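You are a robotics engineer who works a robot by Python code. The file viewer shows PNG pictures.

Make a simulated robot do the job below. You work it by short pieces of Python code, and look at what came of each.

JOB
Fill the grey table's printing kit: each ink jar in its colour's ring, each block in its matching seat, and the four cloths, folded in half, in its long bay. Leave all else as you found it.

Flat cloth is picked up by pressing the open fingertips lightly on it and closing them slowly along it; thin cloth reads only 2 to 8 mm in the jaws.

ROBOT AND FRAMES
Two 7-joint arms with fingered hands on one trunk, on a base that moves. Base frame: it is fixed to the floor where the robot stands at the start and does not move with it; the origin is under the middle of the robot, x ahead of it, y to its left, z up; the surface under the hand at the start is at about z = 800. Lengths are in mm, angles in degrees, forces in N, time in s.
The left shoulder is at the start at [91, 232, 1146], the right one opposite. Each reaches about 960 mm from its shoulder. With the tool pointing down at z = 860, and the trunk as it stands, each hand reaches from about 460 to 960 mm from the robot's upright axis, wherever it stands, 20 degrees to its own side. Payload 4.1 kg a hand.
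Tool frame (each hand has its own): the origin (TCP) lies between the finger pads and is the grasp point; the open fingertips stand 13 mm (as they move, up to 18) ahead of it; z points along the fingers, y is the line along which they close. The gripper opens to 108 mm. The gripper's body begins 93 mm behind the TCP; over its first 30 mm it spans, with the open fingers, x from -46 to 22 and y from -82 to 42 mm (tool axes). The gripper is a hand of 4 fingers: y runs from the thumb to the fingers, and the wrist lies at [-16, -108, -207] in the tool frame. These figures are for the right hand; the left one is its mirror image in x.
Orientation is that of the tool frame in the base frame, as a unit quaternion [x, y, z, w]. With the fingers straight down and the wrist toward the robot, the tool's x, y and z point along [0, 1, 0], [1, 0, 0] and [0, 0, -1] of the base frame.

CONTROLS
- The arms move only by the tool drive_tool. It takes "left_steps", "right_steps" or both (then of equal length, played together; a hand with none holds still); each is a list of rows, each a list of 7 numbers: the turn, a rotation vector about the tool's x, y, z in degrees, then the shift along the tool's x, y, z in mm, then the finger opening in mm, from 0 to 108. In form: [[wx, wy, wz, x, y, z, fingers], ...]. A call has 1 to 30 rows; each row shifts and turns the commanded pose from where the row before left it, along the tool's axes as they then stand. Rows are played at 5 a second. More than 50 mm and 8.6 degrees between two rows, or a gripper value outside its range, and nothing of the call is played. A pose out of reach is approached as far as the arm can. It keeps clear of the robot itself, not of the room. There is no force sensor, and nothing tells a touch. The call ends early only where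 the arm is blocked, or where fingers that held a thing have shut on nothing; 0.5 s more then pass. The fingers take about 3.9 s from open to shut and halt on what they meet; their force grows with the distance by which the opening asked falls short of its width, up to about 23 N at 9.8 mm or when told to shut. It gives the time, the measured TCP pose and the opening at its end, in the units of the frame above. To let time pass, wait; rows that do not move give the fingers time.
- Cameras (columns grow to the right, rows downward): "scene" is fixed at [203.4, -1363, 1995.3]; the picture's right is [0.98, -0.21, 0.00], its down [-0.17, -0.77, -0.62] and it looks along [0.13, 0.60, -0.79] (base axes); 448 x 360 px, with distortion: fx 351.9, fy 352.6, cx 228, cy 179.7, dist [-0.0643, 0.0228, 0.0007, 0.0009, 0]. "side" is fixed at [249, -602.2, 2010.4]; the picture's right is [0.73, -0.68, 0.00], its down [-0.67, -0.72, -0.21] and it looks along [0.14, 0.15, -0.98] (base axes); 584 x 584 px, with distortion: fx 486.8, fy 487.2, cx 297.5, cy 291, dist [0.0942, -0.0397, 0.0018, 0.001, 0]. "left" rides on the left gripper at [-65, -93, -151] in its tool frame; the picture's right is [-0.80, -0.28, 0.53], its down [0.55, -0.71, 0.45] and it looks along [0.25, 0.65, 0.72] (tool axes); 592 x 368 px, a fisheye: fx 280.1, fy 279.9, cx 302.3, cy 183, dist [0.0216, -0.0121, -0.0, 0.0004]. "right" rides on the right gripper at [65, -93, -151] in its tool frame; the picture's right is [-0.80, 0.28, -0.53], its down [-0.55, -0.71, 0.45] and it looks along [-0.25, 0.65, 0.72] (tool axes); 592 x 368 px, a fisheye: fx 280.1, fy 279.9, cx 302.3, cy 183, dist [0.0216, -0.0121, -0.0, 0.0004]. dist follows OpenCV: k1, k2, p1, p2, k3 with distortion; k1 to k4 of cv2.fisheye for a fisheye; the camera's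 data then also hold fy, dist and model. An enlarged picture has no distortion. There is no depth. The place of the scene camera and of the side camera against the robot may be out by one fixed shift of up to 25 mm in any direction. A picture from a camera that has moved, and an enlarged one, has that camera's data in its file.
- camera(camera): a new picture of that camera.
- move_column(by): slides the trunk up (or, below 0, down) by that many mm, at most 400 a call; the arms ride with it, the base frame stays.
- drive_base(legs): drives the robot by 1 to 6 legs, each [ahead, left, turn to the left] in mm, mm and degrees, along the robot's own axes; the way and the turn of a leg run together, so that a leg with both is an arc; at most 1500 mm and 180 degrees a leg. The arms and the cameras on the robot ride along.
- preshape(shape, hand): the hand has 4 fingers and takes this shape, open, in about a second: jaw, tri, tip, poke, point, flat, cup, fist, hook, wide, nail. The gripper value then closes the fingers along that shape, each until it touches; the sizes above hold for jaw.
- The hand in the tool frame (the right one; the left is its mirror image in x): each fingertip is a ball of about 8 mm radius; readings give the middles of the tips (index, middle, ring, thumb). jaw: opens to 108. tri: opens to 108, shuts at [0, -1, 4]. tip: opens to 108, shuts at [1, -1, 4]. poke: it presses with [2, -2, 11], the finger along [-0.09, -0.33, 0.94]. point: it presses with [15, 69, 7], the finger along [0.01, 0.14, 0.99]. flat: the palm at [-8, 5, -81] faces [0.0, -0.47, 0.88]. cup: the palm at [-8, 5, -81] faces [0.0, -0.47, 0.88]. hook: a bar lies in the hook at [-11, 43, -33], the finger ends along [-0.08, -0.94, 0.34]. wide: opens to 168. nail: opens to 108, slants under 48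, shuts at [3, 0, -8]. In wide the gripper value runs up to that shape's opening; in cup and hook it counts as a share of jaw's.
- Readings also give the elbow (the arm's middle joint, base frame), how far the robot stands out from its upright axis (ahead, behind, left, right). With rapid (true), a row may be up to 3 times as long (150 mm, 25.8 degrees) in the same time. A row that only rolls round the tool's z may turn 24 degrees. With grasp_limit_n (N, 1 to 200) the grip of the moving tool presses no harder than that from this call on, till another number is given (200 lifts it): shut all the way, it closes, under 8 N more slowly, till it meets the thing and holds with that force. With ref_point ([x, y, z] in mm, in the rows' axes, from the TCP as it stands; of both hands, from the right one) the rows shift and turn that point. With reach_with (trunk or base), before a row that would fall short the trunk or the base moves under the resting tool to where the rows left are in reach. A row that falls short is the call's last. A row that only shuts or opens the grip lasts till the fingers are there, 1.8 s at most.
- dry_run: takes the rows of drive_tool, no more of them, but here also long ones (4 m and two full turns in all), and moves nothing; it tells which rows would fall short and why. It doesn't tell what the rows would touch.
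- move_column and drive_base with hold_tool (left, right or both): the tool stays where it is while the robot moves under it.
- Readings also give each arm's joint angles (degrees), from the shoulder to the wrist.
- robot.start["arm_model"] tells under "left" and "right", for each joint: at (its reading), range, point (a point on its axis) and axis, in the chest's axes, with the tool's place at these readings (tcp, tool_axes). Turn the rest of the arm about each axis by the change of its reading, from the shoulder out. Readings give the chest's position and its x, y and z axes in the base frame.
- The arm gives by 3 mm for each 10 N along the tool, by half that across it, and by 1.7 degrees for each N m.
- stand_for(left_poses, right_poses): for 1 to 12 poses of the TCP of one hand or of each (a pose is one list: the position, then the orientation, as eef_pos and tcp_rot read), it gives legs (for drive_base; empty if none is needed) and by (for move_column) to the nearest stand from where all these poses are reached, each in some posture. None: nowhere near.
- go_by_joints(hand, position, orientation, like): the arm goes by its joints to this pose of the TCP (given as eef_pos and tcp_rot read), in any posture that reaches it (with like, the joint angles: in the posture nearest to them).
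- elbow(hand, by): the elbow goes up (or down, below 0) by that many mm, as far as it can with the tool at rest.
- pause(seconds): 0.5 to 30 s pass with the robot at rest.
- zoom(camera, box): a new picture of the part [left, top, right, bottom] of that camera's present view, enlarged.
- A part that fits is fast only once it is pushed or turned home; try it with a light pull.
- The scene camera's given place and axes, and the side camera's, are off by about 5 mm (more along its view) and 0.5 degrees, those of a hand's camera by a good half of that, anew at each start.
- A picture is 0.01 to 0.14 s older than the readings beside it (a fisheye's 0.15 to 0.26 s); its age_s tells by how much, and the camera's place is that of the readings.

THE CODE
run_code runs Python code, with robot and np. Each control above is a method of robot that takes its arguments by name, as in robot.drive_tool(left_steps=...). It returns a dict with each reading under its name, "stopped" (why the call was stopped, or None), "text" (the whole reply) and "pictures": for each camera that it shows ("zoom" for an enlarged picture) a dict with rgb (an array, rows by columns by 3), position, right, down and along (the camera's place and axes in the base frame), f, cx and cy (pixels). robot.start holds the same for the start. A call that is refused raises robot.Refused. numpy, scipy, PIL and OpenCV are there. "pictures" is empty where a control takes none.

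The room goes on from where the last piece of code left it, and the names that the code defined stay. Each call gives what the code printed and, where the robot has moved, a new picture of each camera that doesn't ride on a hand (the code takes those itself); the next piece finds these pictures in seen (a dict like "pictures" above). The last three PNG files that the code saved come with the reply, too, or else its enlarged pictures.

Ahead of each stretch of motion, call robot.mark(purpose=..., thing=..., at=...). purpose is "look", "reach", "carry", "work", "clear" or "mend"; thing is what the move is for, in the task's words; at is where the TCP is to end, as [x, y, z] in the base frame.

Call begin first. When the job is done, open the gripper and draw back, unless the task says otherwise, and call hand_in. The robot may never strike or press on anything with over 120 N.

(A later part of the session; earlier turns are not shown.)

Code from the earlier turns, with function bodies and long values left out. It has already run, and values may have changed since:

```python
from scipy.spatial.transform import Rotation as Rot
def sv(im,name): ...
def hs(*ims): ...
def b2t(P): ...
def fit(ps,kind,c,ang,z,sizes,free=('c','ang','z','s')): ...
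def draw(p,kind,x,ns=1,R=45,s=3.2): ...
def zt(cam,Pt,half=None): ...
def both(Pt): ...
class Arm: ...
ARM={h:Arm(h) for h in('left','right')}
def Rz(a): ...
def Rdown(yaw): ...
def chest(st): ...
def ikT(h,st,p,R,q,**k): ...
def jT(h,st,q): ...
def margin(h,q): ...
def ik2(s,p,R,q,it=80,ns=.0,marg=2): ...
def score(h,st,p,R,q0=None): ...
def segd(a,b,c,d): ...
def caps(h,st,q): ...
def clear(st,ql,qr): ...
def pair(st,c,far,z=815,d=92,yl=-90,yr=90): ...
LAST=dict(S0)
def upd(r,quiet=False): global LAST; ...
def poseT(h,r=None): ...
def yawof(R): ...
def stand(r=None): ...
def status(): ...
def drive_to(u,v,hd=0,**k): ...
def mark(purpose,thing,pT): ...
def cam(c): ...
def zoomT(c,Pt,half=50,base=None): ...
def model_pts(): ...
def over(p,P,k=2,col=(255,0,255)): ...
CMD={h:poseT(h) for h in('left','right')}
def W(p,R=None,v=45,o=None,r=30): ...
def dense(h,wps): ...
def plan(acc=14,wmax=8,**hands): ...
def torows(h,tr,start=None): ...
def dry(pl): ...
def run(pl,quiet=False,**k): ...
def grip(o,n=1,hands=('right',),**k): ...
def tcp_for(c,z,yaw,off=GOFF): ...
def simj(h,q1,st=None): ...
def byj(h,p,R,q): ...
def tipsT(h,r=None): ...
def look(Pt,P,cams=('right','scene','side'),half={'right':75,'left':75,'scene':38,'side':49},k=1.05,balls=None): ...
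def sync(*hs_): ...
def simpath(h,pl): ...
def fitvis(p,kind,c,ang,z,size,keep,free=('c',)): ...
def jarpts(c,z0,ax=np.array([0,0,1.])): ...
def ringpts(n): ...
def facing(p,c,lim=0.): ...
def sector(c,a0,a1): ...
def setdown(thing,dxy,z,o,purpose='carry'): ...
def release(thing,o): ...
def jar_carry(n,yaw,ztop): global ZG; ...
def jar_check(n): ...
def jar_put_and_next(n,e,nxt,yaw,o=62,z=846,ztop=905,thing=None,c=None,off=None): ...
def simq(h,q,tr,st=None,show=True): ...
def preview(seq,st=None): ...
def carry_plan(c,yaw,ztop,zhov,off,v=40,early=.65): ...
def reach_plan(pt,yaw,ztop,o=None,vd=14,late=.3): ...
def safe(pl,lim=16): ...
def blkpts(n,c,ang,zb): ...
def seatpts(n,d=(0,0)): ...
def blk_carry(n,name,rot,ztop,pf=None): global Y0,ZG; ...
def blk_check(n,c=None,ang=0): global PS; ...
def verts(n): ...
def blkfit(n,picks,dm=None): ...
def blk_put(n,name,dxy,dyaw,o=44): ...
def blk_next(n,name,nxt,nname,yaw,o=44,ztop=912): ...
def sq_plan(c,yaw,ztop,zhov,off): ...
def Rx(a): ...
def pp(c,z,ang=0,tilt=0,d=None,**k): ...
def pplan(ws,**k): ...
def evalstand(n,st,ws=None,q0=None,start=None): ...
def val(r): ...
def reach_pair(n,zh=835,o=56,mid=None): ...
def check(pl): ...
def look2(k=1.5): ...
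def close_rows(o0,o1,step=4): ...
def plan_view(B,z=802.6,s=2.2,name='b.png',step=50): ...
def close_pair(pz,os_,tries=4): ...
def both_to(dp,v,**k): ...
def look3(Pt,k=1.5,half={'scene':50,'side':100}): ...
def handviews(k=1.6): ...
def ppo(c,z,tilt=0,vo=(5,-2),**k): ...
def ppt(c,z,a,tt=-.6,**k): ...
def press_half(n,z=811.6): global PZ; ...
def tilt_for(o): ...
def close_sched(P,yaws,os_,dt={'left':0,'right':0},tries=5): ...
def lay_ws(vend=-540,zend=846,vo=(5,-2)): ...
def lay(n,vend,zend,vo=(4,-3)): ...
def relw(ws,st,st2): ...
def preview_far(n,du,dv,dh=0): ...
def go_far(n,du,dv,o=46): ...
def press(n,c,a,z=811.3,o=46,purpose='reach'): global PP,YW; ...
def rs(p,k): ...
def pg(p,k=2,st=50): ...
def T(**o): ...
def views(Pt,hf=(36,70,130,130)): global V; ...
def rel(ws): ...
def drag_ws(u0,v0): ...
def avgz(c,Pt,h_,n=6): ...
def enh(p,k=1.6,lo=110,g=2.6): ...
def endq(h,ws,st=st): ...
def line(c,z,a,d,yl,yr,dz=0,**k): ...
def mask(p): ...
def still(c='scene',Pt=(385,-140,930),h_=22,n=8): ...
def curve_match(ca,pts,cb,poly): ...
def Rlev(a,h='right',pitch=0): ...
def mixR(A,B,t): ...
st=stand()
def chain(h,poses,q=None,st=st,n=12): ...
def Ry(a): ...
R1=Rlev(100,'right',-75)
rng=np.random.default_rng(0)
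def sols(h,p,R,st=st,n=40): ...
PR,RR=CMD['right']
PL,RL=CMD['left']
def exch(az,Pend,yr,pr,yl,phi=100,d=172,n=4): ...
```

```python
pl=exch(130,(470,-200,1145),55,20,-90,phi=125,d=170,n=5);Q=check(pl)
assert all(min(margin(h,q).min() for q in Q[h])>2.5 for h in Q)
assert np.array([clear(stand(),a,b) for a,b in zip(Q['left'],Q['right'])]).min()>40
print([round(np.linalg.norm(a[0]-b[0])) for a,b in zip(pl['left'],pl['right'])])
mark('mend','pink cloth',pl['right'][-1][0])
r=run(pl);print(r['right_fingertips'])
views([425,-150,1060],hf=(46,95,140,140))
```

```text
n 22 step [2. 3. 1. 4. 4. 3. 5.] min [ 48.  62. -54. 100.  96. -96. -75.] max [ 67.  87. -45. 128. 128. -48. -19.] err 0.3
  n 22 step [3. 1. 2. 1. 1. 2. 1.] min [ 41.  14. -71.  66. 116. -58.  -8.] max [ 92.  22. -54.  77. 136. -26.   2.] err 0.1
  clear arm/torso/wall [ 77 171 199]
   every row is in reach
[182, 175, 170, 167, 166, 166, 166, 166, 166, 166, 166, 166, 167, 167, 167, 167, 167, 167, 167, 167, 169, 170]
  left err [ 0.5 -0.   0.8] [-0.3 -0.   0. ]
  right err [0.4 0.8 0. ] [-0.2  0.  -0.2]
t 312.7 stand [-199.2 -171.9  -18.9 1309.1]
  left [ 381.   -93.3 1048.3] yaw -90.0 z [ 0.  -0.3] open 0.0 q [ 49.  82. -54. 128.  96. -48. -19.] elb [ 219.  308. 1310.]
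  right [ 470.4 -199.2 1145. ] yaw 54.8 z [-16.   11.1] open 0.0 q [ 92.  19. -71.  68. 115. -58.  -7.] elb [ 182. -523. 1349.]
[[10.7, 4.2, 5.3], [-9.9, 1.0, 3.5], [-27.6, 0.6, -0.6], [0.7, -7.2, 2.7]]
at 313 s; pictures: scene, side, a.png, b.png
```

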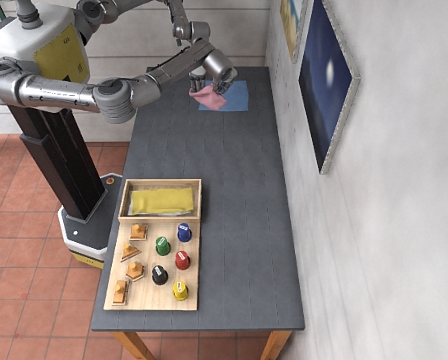

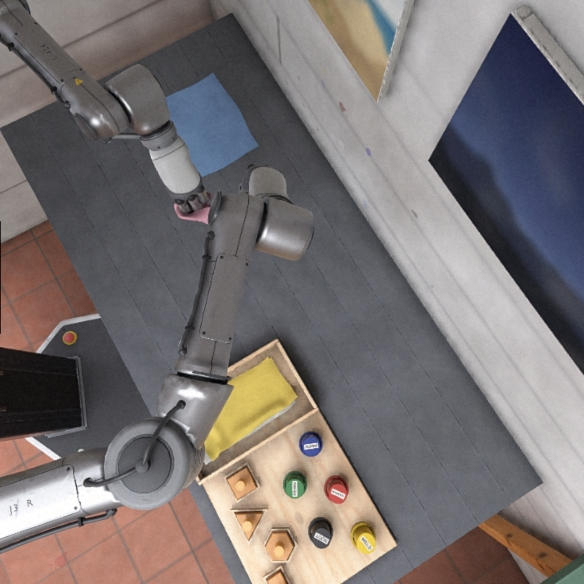

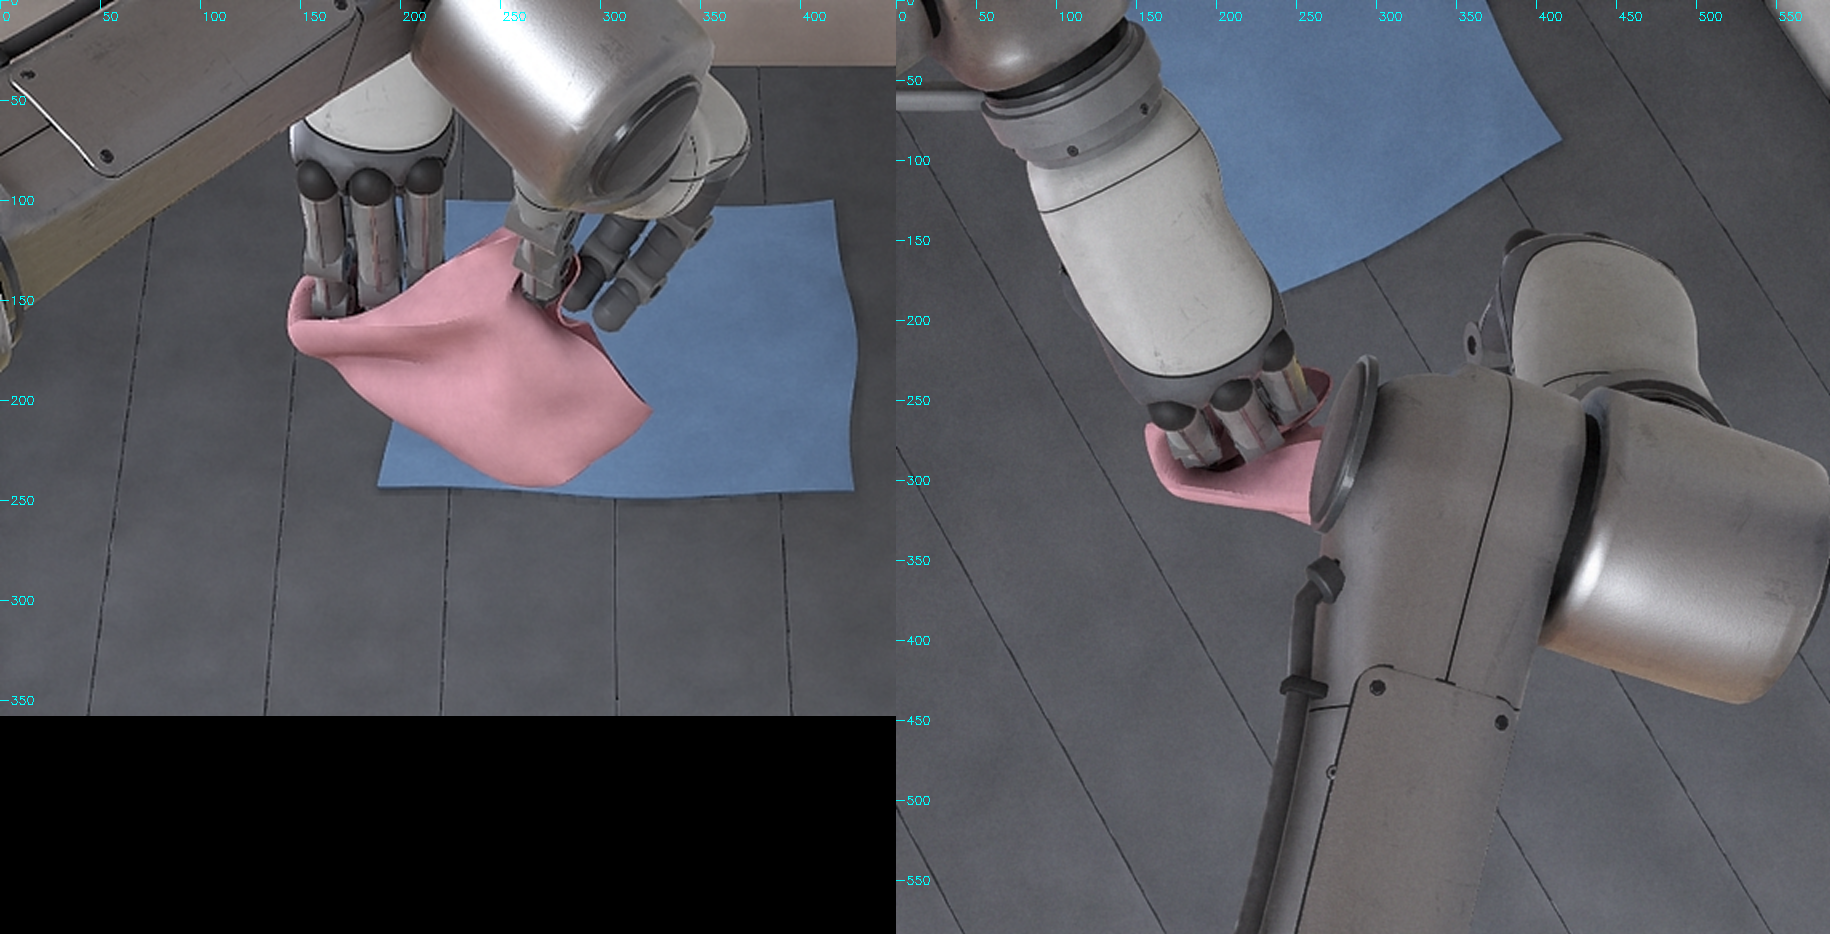

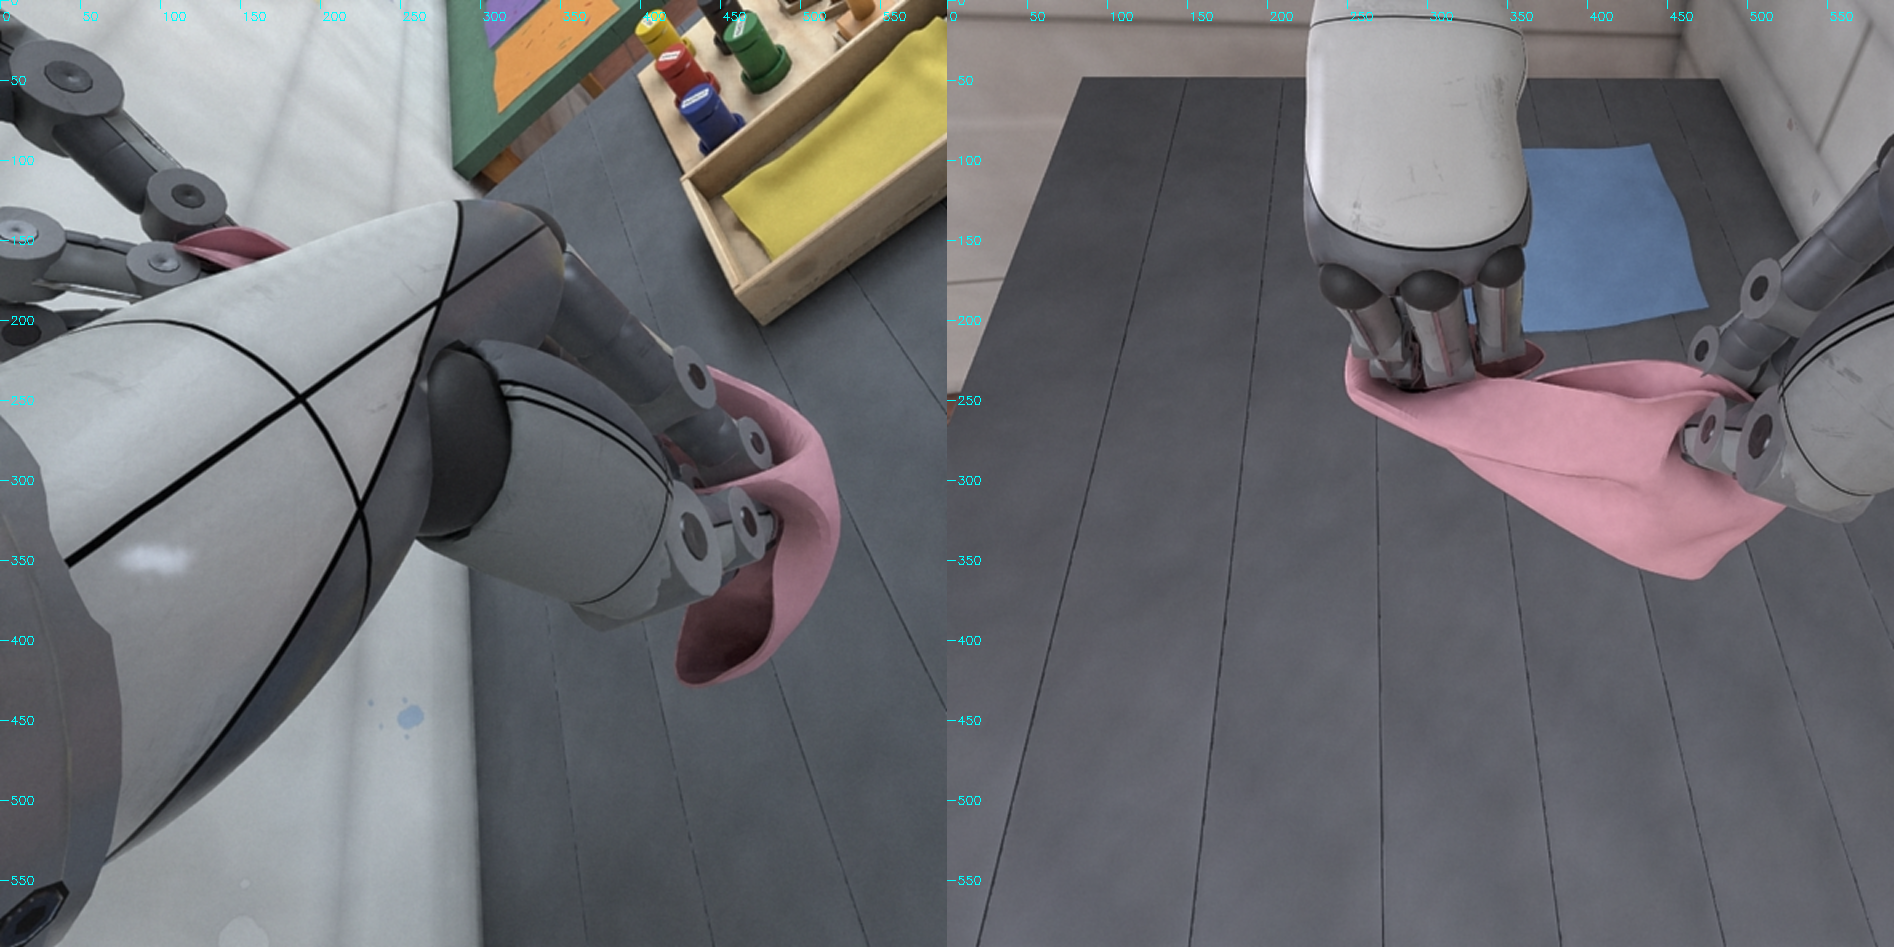

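```python
sync();x,R=CMD['left']
r=run({'left':[(x,R,30)]},quiet=True)
pl=plan(left=[W(x+[-45,45,20],R@Ry(12),v=18,o=56)]);check(pl);r=run(pl,quiet=True);robot.pause(seconds=3)
print(R[:,2],(R@Ry(12))[:,2])
views([455,-185,1020],hf=(50,100,150,150))
```

```text
n 5 step [26. 12. 34.  4.  5. 16.  3.] min [ 15.  82. -54. 128.  80. -54. -19.] max [ 49.  94. -19. 142.  96. -37. -13.] err 0.0
   every row is in reach
[ 0. -0. -1.] [ 0.2 -0.  -1. ]
at 319 s; pictures: scene, side, a.png, b.png
```

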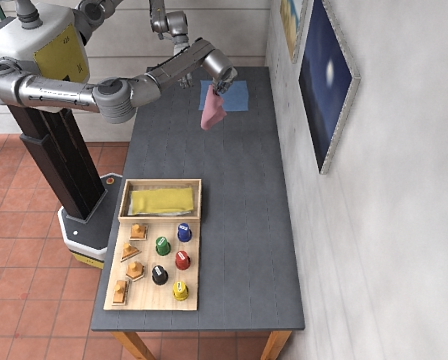

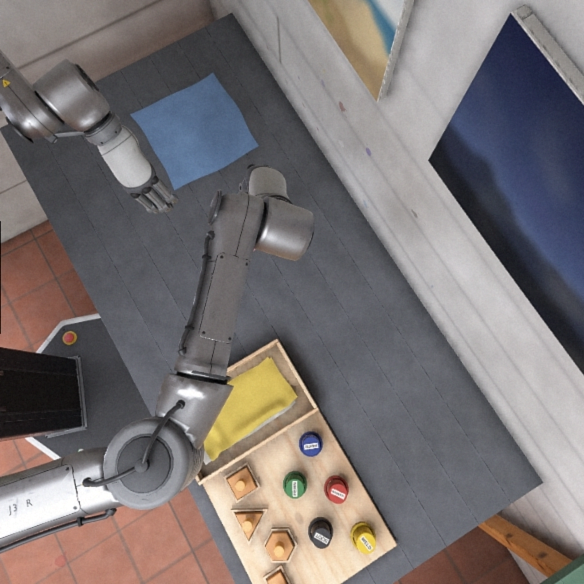

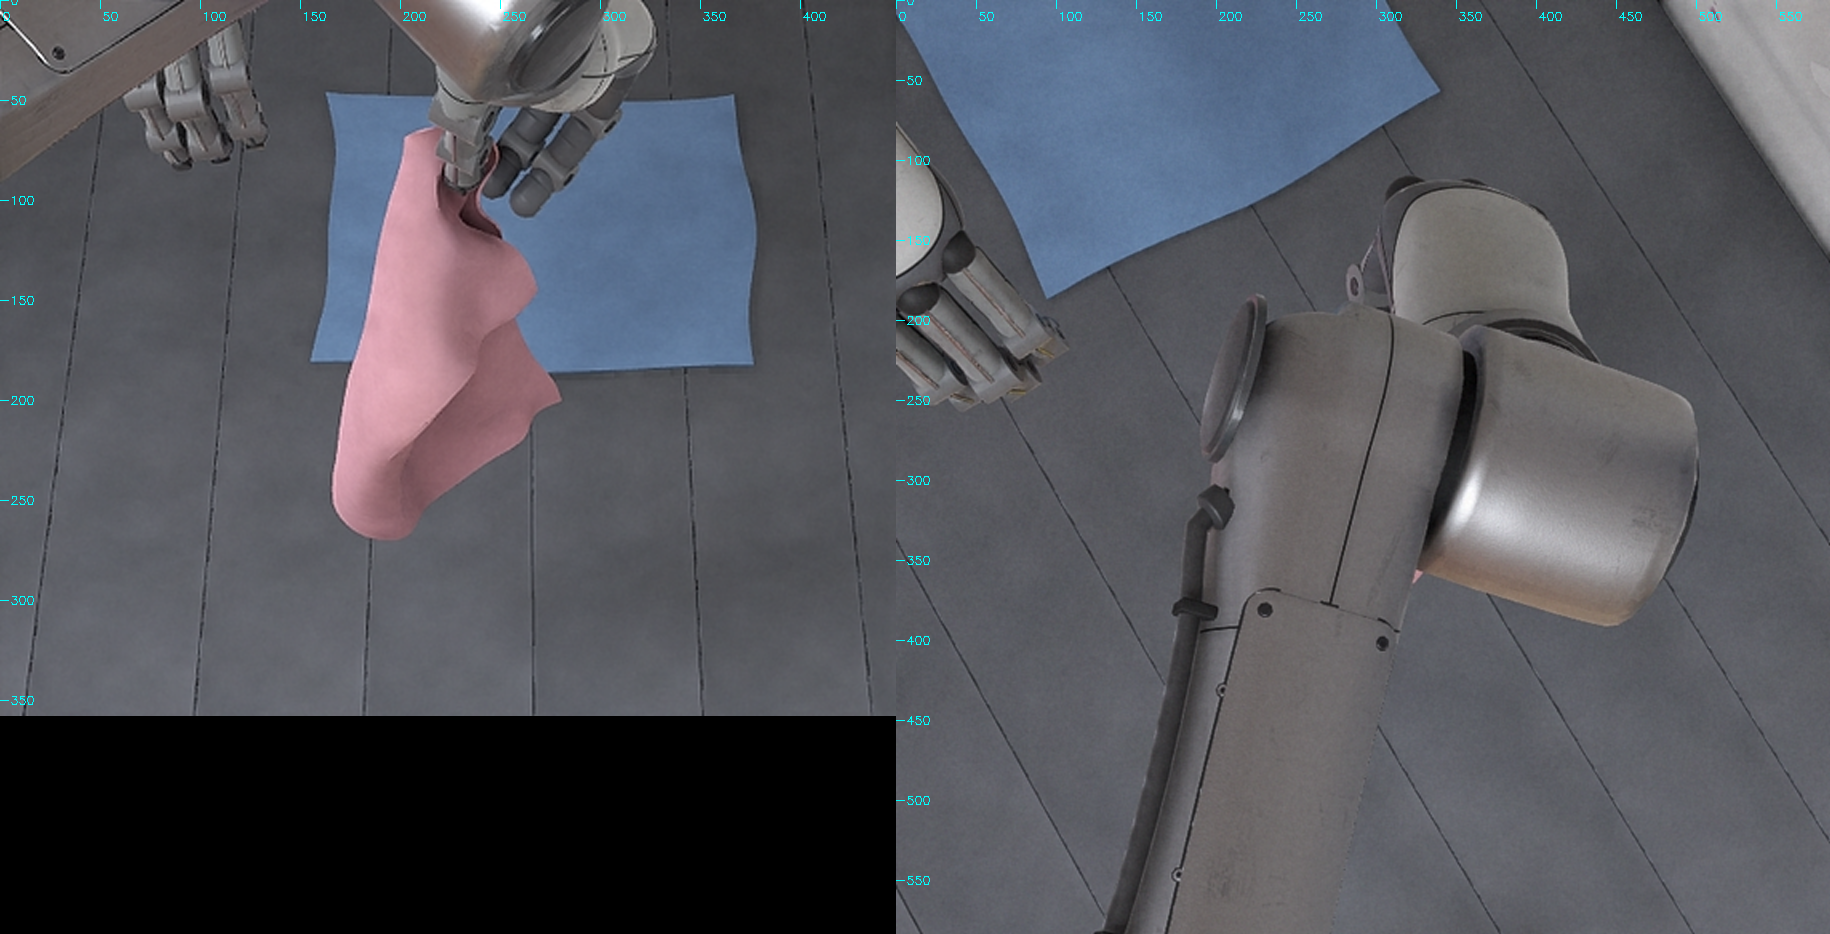

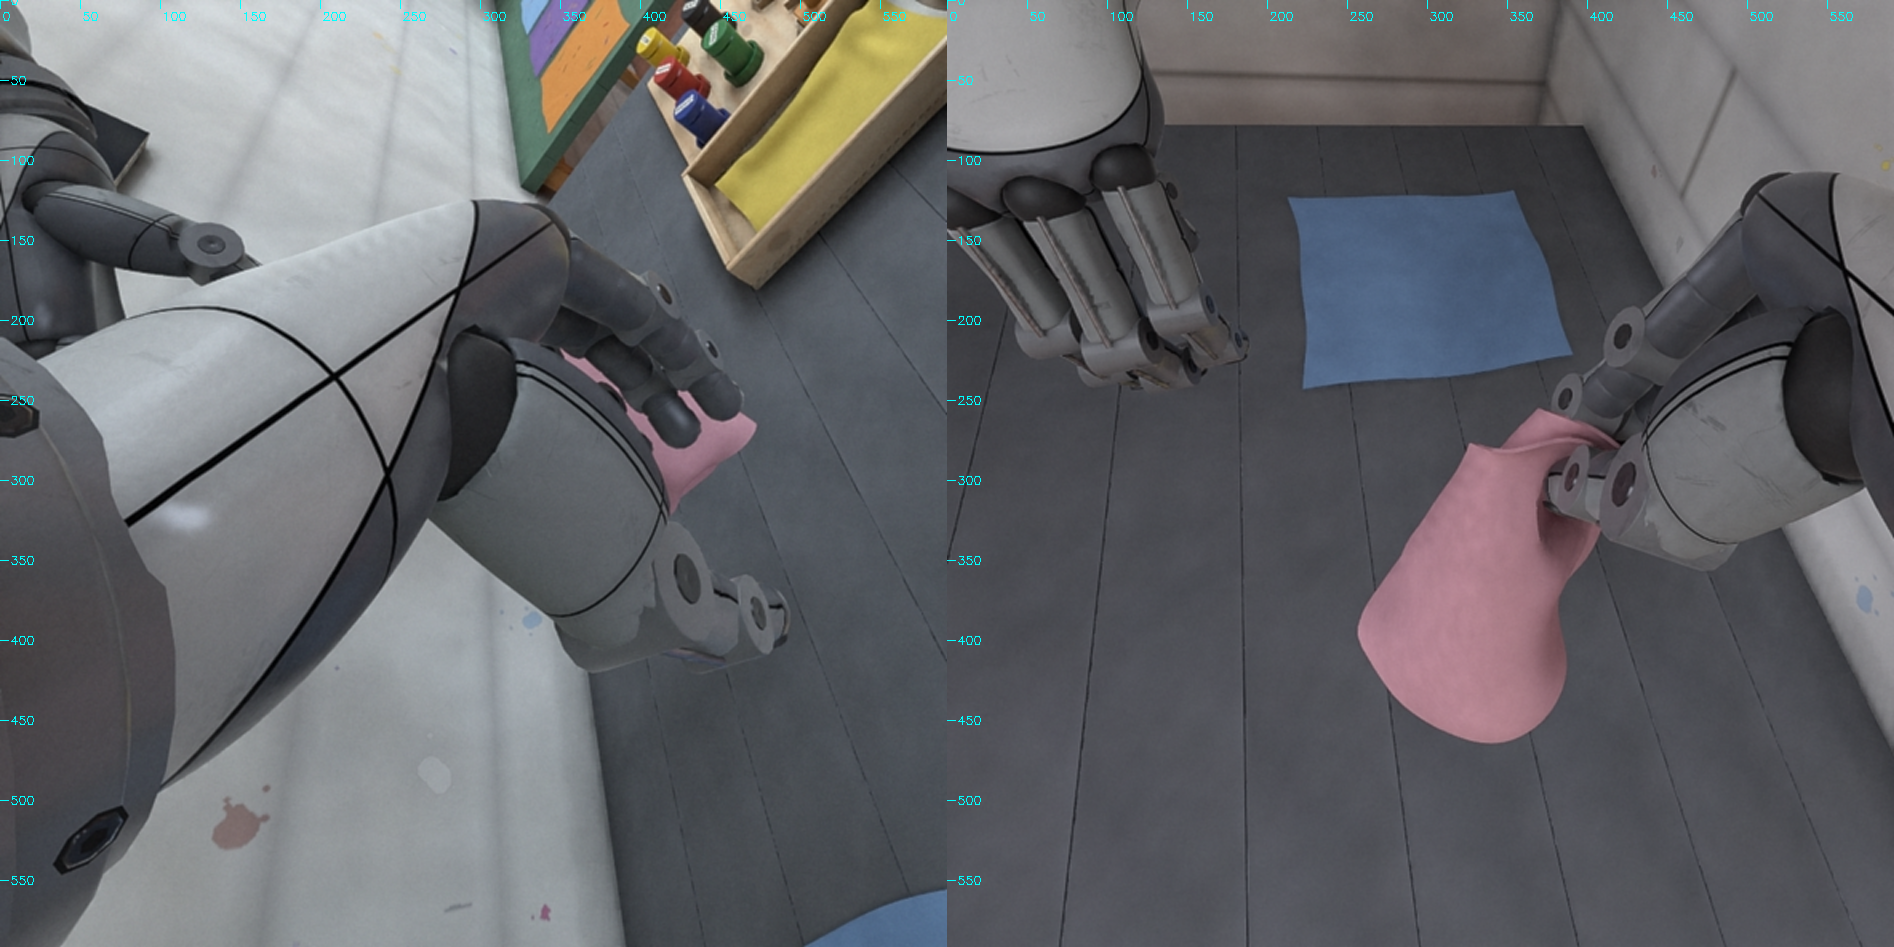

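```python
status()
p1=avgz('scene',[460,-190,1040],30,n=1);p2=avgz('left',[460,-190,980],60,n=1);p3=avgz('right',[460,-190,1050],80,n=1)
sv(hs(pg(p1,2.1),enh(p1,2.1,110,2.2)),'a.png');sv(hs(pg(p2,1.6),pg(p3,1.6)),'b.png')
```

```text
t 315.8 stand [-199.2 -172.   -18.9 1309.1]
  left [ 334.6  -48.5 1068.5] yaw -90.0 z [12.  -0.1] open 53.2 q [ 39.  96. -53. 144.  77. -36. -11.] elb [ 150.  356. 1363.]
  right [ 470.2 -199.4 1145.5] yaw 54.8 z [-16.   11.3] open 0.0 q [ 92.  19. -71.  68. 116. -58.  -7.] elb [ 183. -521. 1349.]
at 322 s; pictures: a.png, b.png
```

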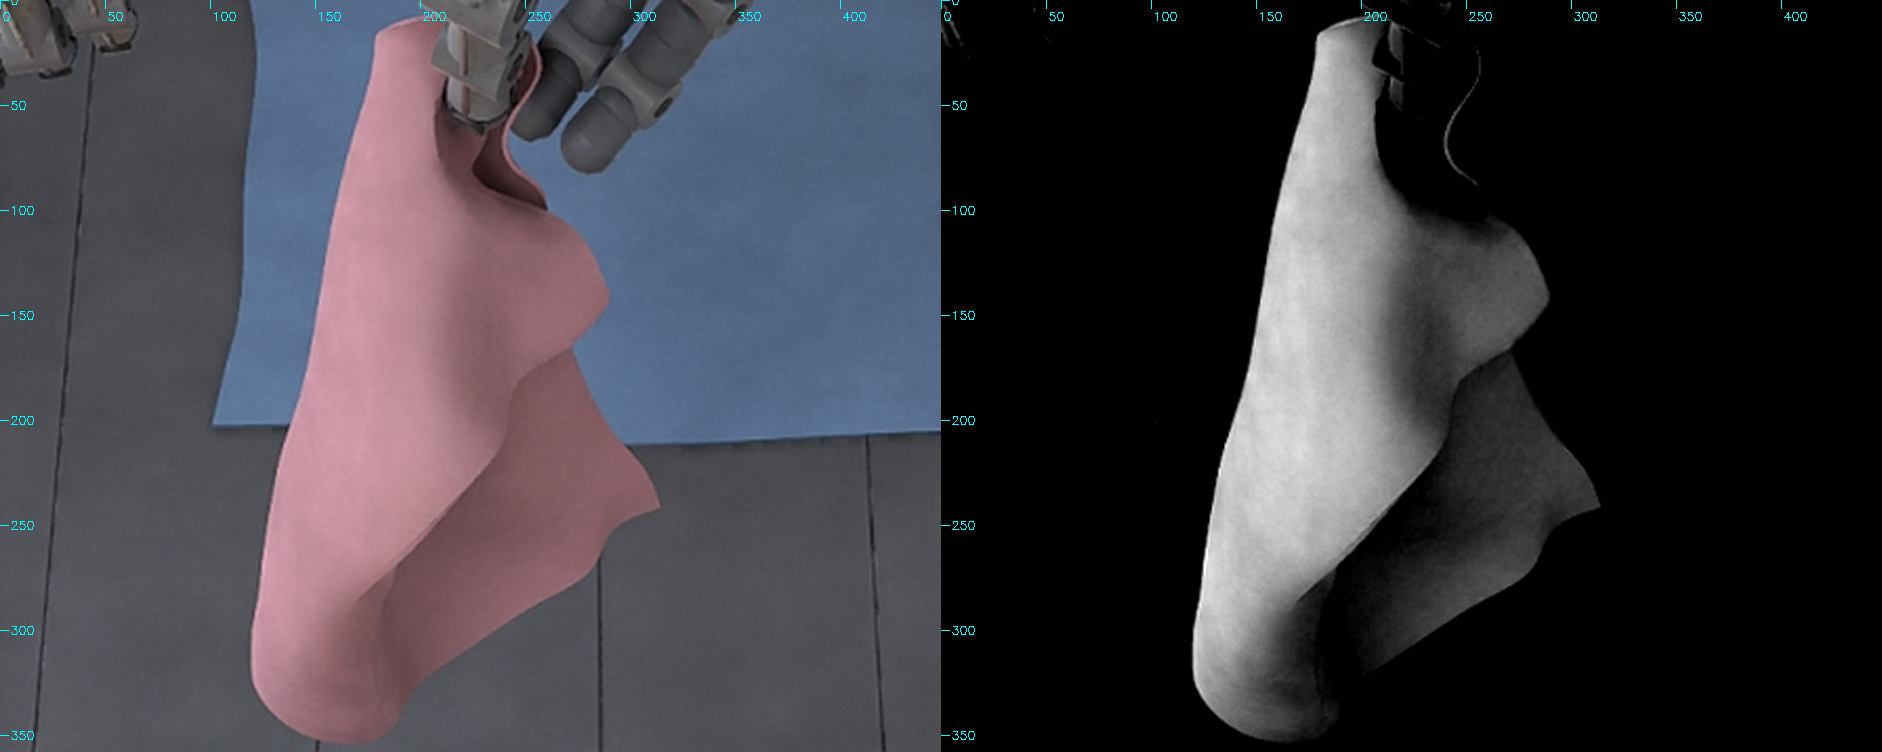

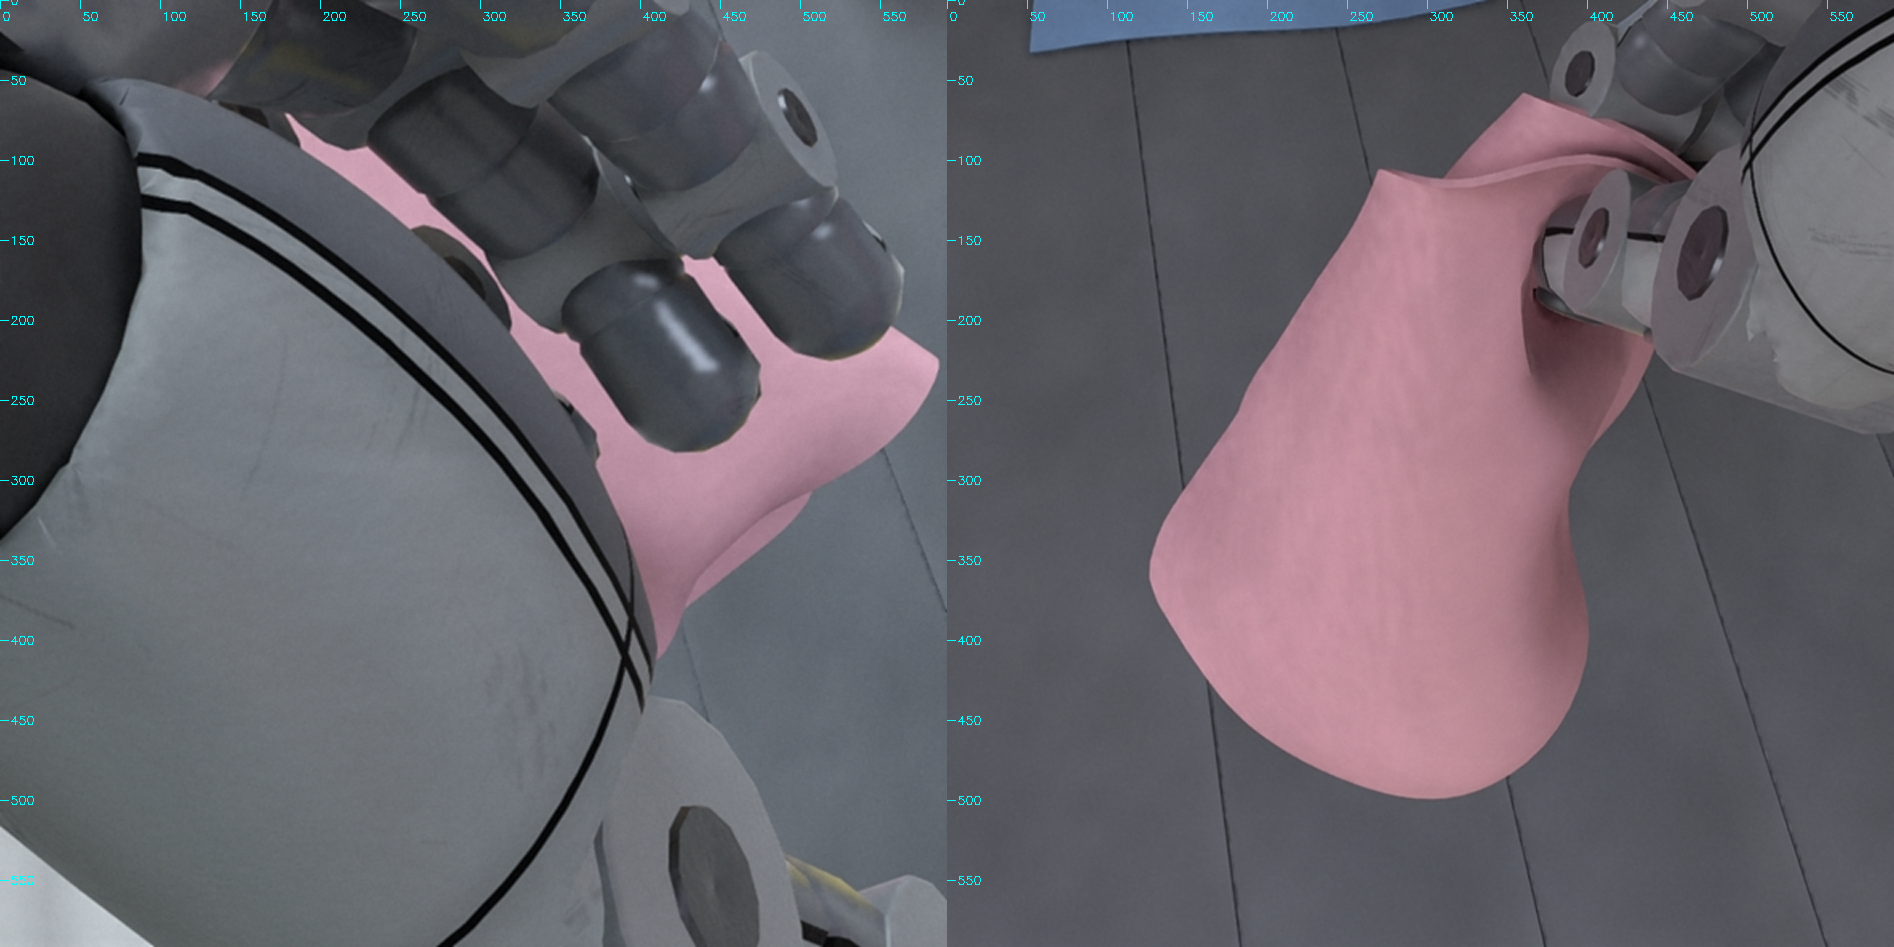

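```python
sync();x,R=CMD['left']
for a,p in((-45,(350,-65,950)),(-55,(370,-45,950))):
    Rg=Rlev(a,'right')
    pl=plan(wmax=7,left=[W([365,-55,1010],mixR(R,Rg,.4),r=50,v=26),W(p,Rg,v=26,o=70)])
    Q=check(pl);print(min(margin('left',q).min() for q in Q['left'][2:]),np.array([clear(stand(),q,np.radians(LAST['right_joint angles'])) for q in Q['left']]).min(0))
    print(np.degrees(Q['left'][::3]).round())
```

```text
n 24 step [29. 50. 57.  3. 10. 57. 14.] min [ -16.   36.  -53.  113.   66.  -93. -170.] max [ 39.  96.   7. 144. 125. -20. -11.] err 8.0
   every row is in reach
2.0000000000000027 [154 247 197]
[[  39.   96.  -53.  144.   77.  -36.  -11.]
 [   5.   52.    1.  142.   73.  -79.  -32.]
 [  -2.   67.   -8.  142.   68.  -51.  -40.]
 [  -8.   64.   -9.  140.   67.  -41.  -56.]
 [ -12.   64.  -10.  137.   73.  -30.  -75.]
 [ -13.   66.  -12.  133.   94.  -20. -106.]
 [ -16.   55.   -4.  127.  113.  -32. -138.]
 [ -16.   45.    2.  119.  122.  -46. -159.]
 [ -15.   36.    7.  113.  122.  -59. -170.]]
  n 25 step [30. 44. 55.  3.  4. 51. 13.] min [ -12.   31.  -53.  103.   72.  -87. -167.] max [ 39.  96.  16. 144. 120. -36. -11.] err 0.6
   every row is in reach
2.0000000000000027 [154 247 214]
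[[  39.   96.  -53.  144.   77.  -36.  -11.]
 [   5.   51.    3.  142.   74.  -81.  -33.]
 [  -1.   48.    4.  141.   72.  -73.  -49.]
 [  -6.   44.    6.  138.   76.  -66.  -68.]
 [ -10.   42.    8.  134.   84.  -60.  -88.]
 [ -12.   40.   10.  129.   95.  -59. -110.]
 [ -12.   36.   12.  121.  106.  -64. -131.]
 [ -10.   33.   14.  113.  114.  -72. -150.]
 [  -7.   31.   15.  104.  120.  -81. -165.]]
at 322 s; pictures: scene, side
```

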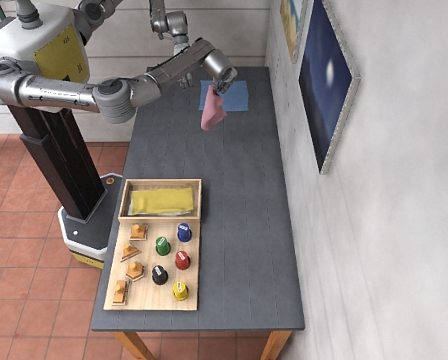

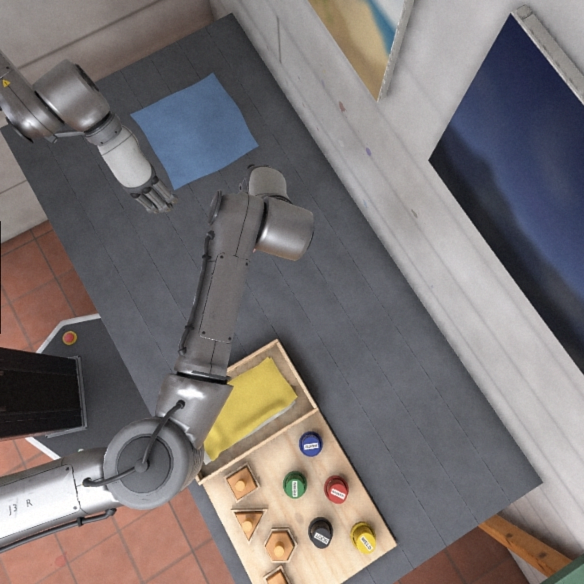

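```python
def simq0(h,tr,q=None):
    q=np.radians(LAST[h+'_joint angles']) if q is None else q;Q=[q];E=[]
    for x,R,o in tr:
        q,e=ikT(h,stand(),x,R,q,it=30,marg=-.5);Q.append(q);E.append(e)
    Q=np.array(Q);D=np.degrees(Q);print('  n',len(tr),'step',np.abs(np.diff(D,axis=0)).max(0).round(),'min',D.min(0).round(),'max',D.max(0).round(),'err',round(max(E),1),'end',D[-1].round());return Q
for a,p,pit in((-45,(350,-65,950),0),(-60,(390,-30,950),0),(-60,(390,-40,960),-20),(-75,(430,-20,960),-15)):
    Rg=Rlev(a,'right',pit)
    pl=plan(wmax=7,left=[W([385,-45,1010],mixR(R,Rg,.3),r=40,v=26),W(p,Rg,v=26,o=70)])
    Q=simq0('left',pl['left']);print(a,pit,np.array([clear(stand(),q,np.radians(LAST['right_joint angles'])) for q in Q]).min(0))
    d=robot.dry_run(left_steps=torows('left',pl['left']));print(d['text'][:300])
```

```text
n 24 step [4. 2. 3. 3. 6. 4. 3.] min [ -5.  67. -55. 105.   7. -36. -58.] max [ 39.  96. -41. 144.  77.  42. -11.] err 0.2 end [ -3.  67. -46. 105.   7.  42. -58.]
-45 0 [153 247 188]
every row is in reach
left fingertips at the last pose, as now bent (base frame): [[302.0, -160.0, 940.0], [302.0, -160.0, 959.0], [300.0, -156.0, 977.0], [362.0, -119.0, 953.0]]
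  n 26 step [18.  6. 23.  3. 25.  8. 26.] min [  -6.   39.  -75.   93.   69.  -85. -172.] max [ 44.  96.  10. 144. 140.  -3. -11.] err 0.2 end [  -2.   39.   10.   93.  128.  -85. -172.]
-60 0 [153 247 192]
every row is in reach
left fingertips at the last pose, as now bent (base frame): [[343.0, -126.0, 941.0], [343.0, -126.0, 960.0], [342.0, -122.0, 978.0], [411.0, -102.0, 953.0]]
  n 22 step [ 4.  2.  5.  2. 10.  4. 14.] min [   5.   68.  -58.  103.   76.  -59. -166.] max [ 39.  96. -19. 144. 141. -16. -11.] err 0.2 end [   6.   68.  -19.  103.  141.  -59. -166.]
-60 -20 [153 247 202]
every row is in reach
left fingertips at the last pose, as now bent (base frame): [[340.0, -132.0, 950.0], [342.0, -138.0, 968.0], [343.0, -141.0, 986.0], [409.0, -113.0, 962.0]]
  n 25 step [ 4.  3.  4.  4. 10.  5. 14.] min [  13.   57.  -56.   79.   77.  -90. -172.] max [ 39.  96. -15. 144. 145. -21. -11.] err 0.3 end [  17.   57.  -15.   79.  137.  -90. -172.]
-75 -15 [153 247 208]
every row is in reach
left fingertips at the last pose, as now bent (base frame): [[381.0, -113.0, 950.0], [382.0, -118.0, 968.0], [382.0, -118.0, 986.0], [453.0, -111.0, 963.0]]
at 322 s; pictures: scene, side
```

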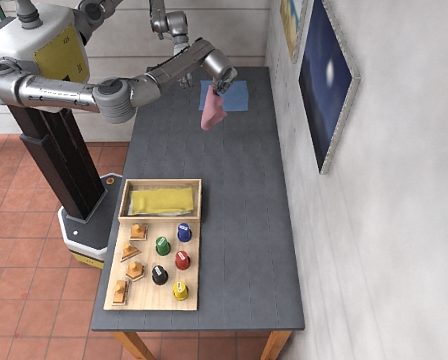

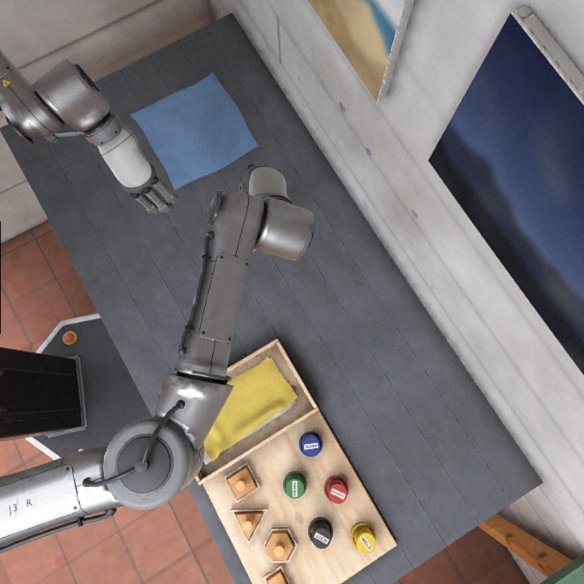

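```python
Rg=Rlev(-35,'right')
pl=plan(wmax=7,left=[W([372,-62,1010],mixR(R,Rg,.35),r=40,v=26),W([338,-92,955],Rg,v=26,o=70)])
Q=simq0('left',pl['left']);print(np.array([clear(stand(),q,np.radians(LAST['right_joint angles'])) for q in Q]).min(0),[c_[0].round() for c_ in caps('left',stand(),Q[-1])])
assert np.abs(np.diff(np.degrees(Q),axis=0)).max()<14
mark('mend','pink cloth',[450,-170,950])
r=run(pl)
views([465,-180,1020],hf=(44,90,110,110))
```

```text
n 23 step [5. 3. 3. 2. 8. 4. 3.] min [-14.  52. -54. 111. -11. -36. -47.] max [ 39.  96. -31. 144.  77.  28.  -7.] err 0.2 end [-14.  52. -31. 111. -11.  28. -47.]
[153 241 193] [array([ -51.,  127., 1242.]), array([ -15.,  327., 1065.]), array([  55.,  267., 1004.]), array([230., 115., 971.]), array([247.,  63., 971.]), array([268.,  71., 890.]), array([281., -52., 965.])]
  left err [ 0.4 -0.1 -0.6] [ 0.2 -0.   0.1]
t 326.8 stand [-199.2 -171.9  -18.9 1309.1]
  left [338.4 -92.1 954.4] yaw -124.9 z [ 47.  -32.8] open 69.9 q [-14.  52. -31. 112. -10.  27. -48.] elb [ -16.  328. 1067.]
  right [ 470.2 -199.2 1145.4] yaw 54.7 z [-16.1  11.2] open 0.0 q [ 92.  19. -71.  67. 116. -58.  -7.] elb [ 183. -521. 1348.]
at 327 s; pictures: scene, side, a.png, b.png
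```

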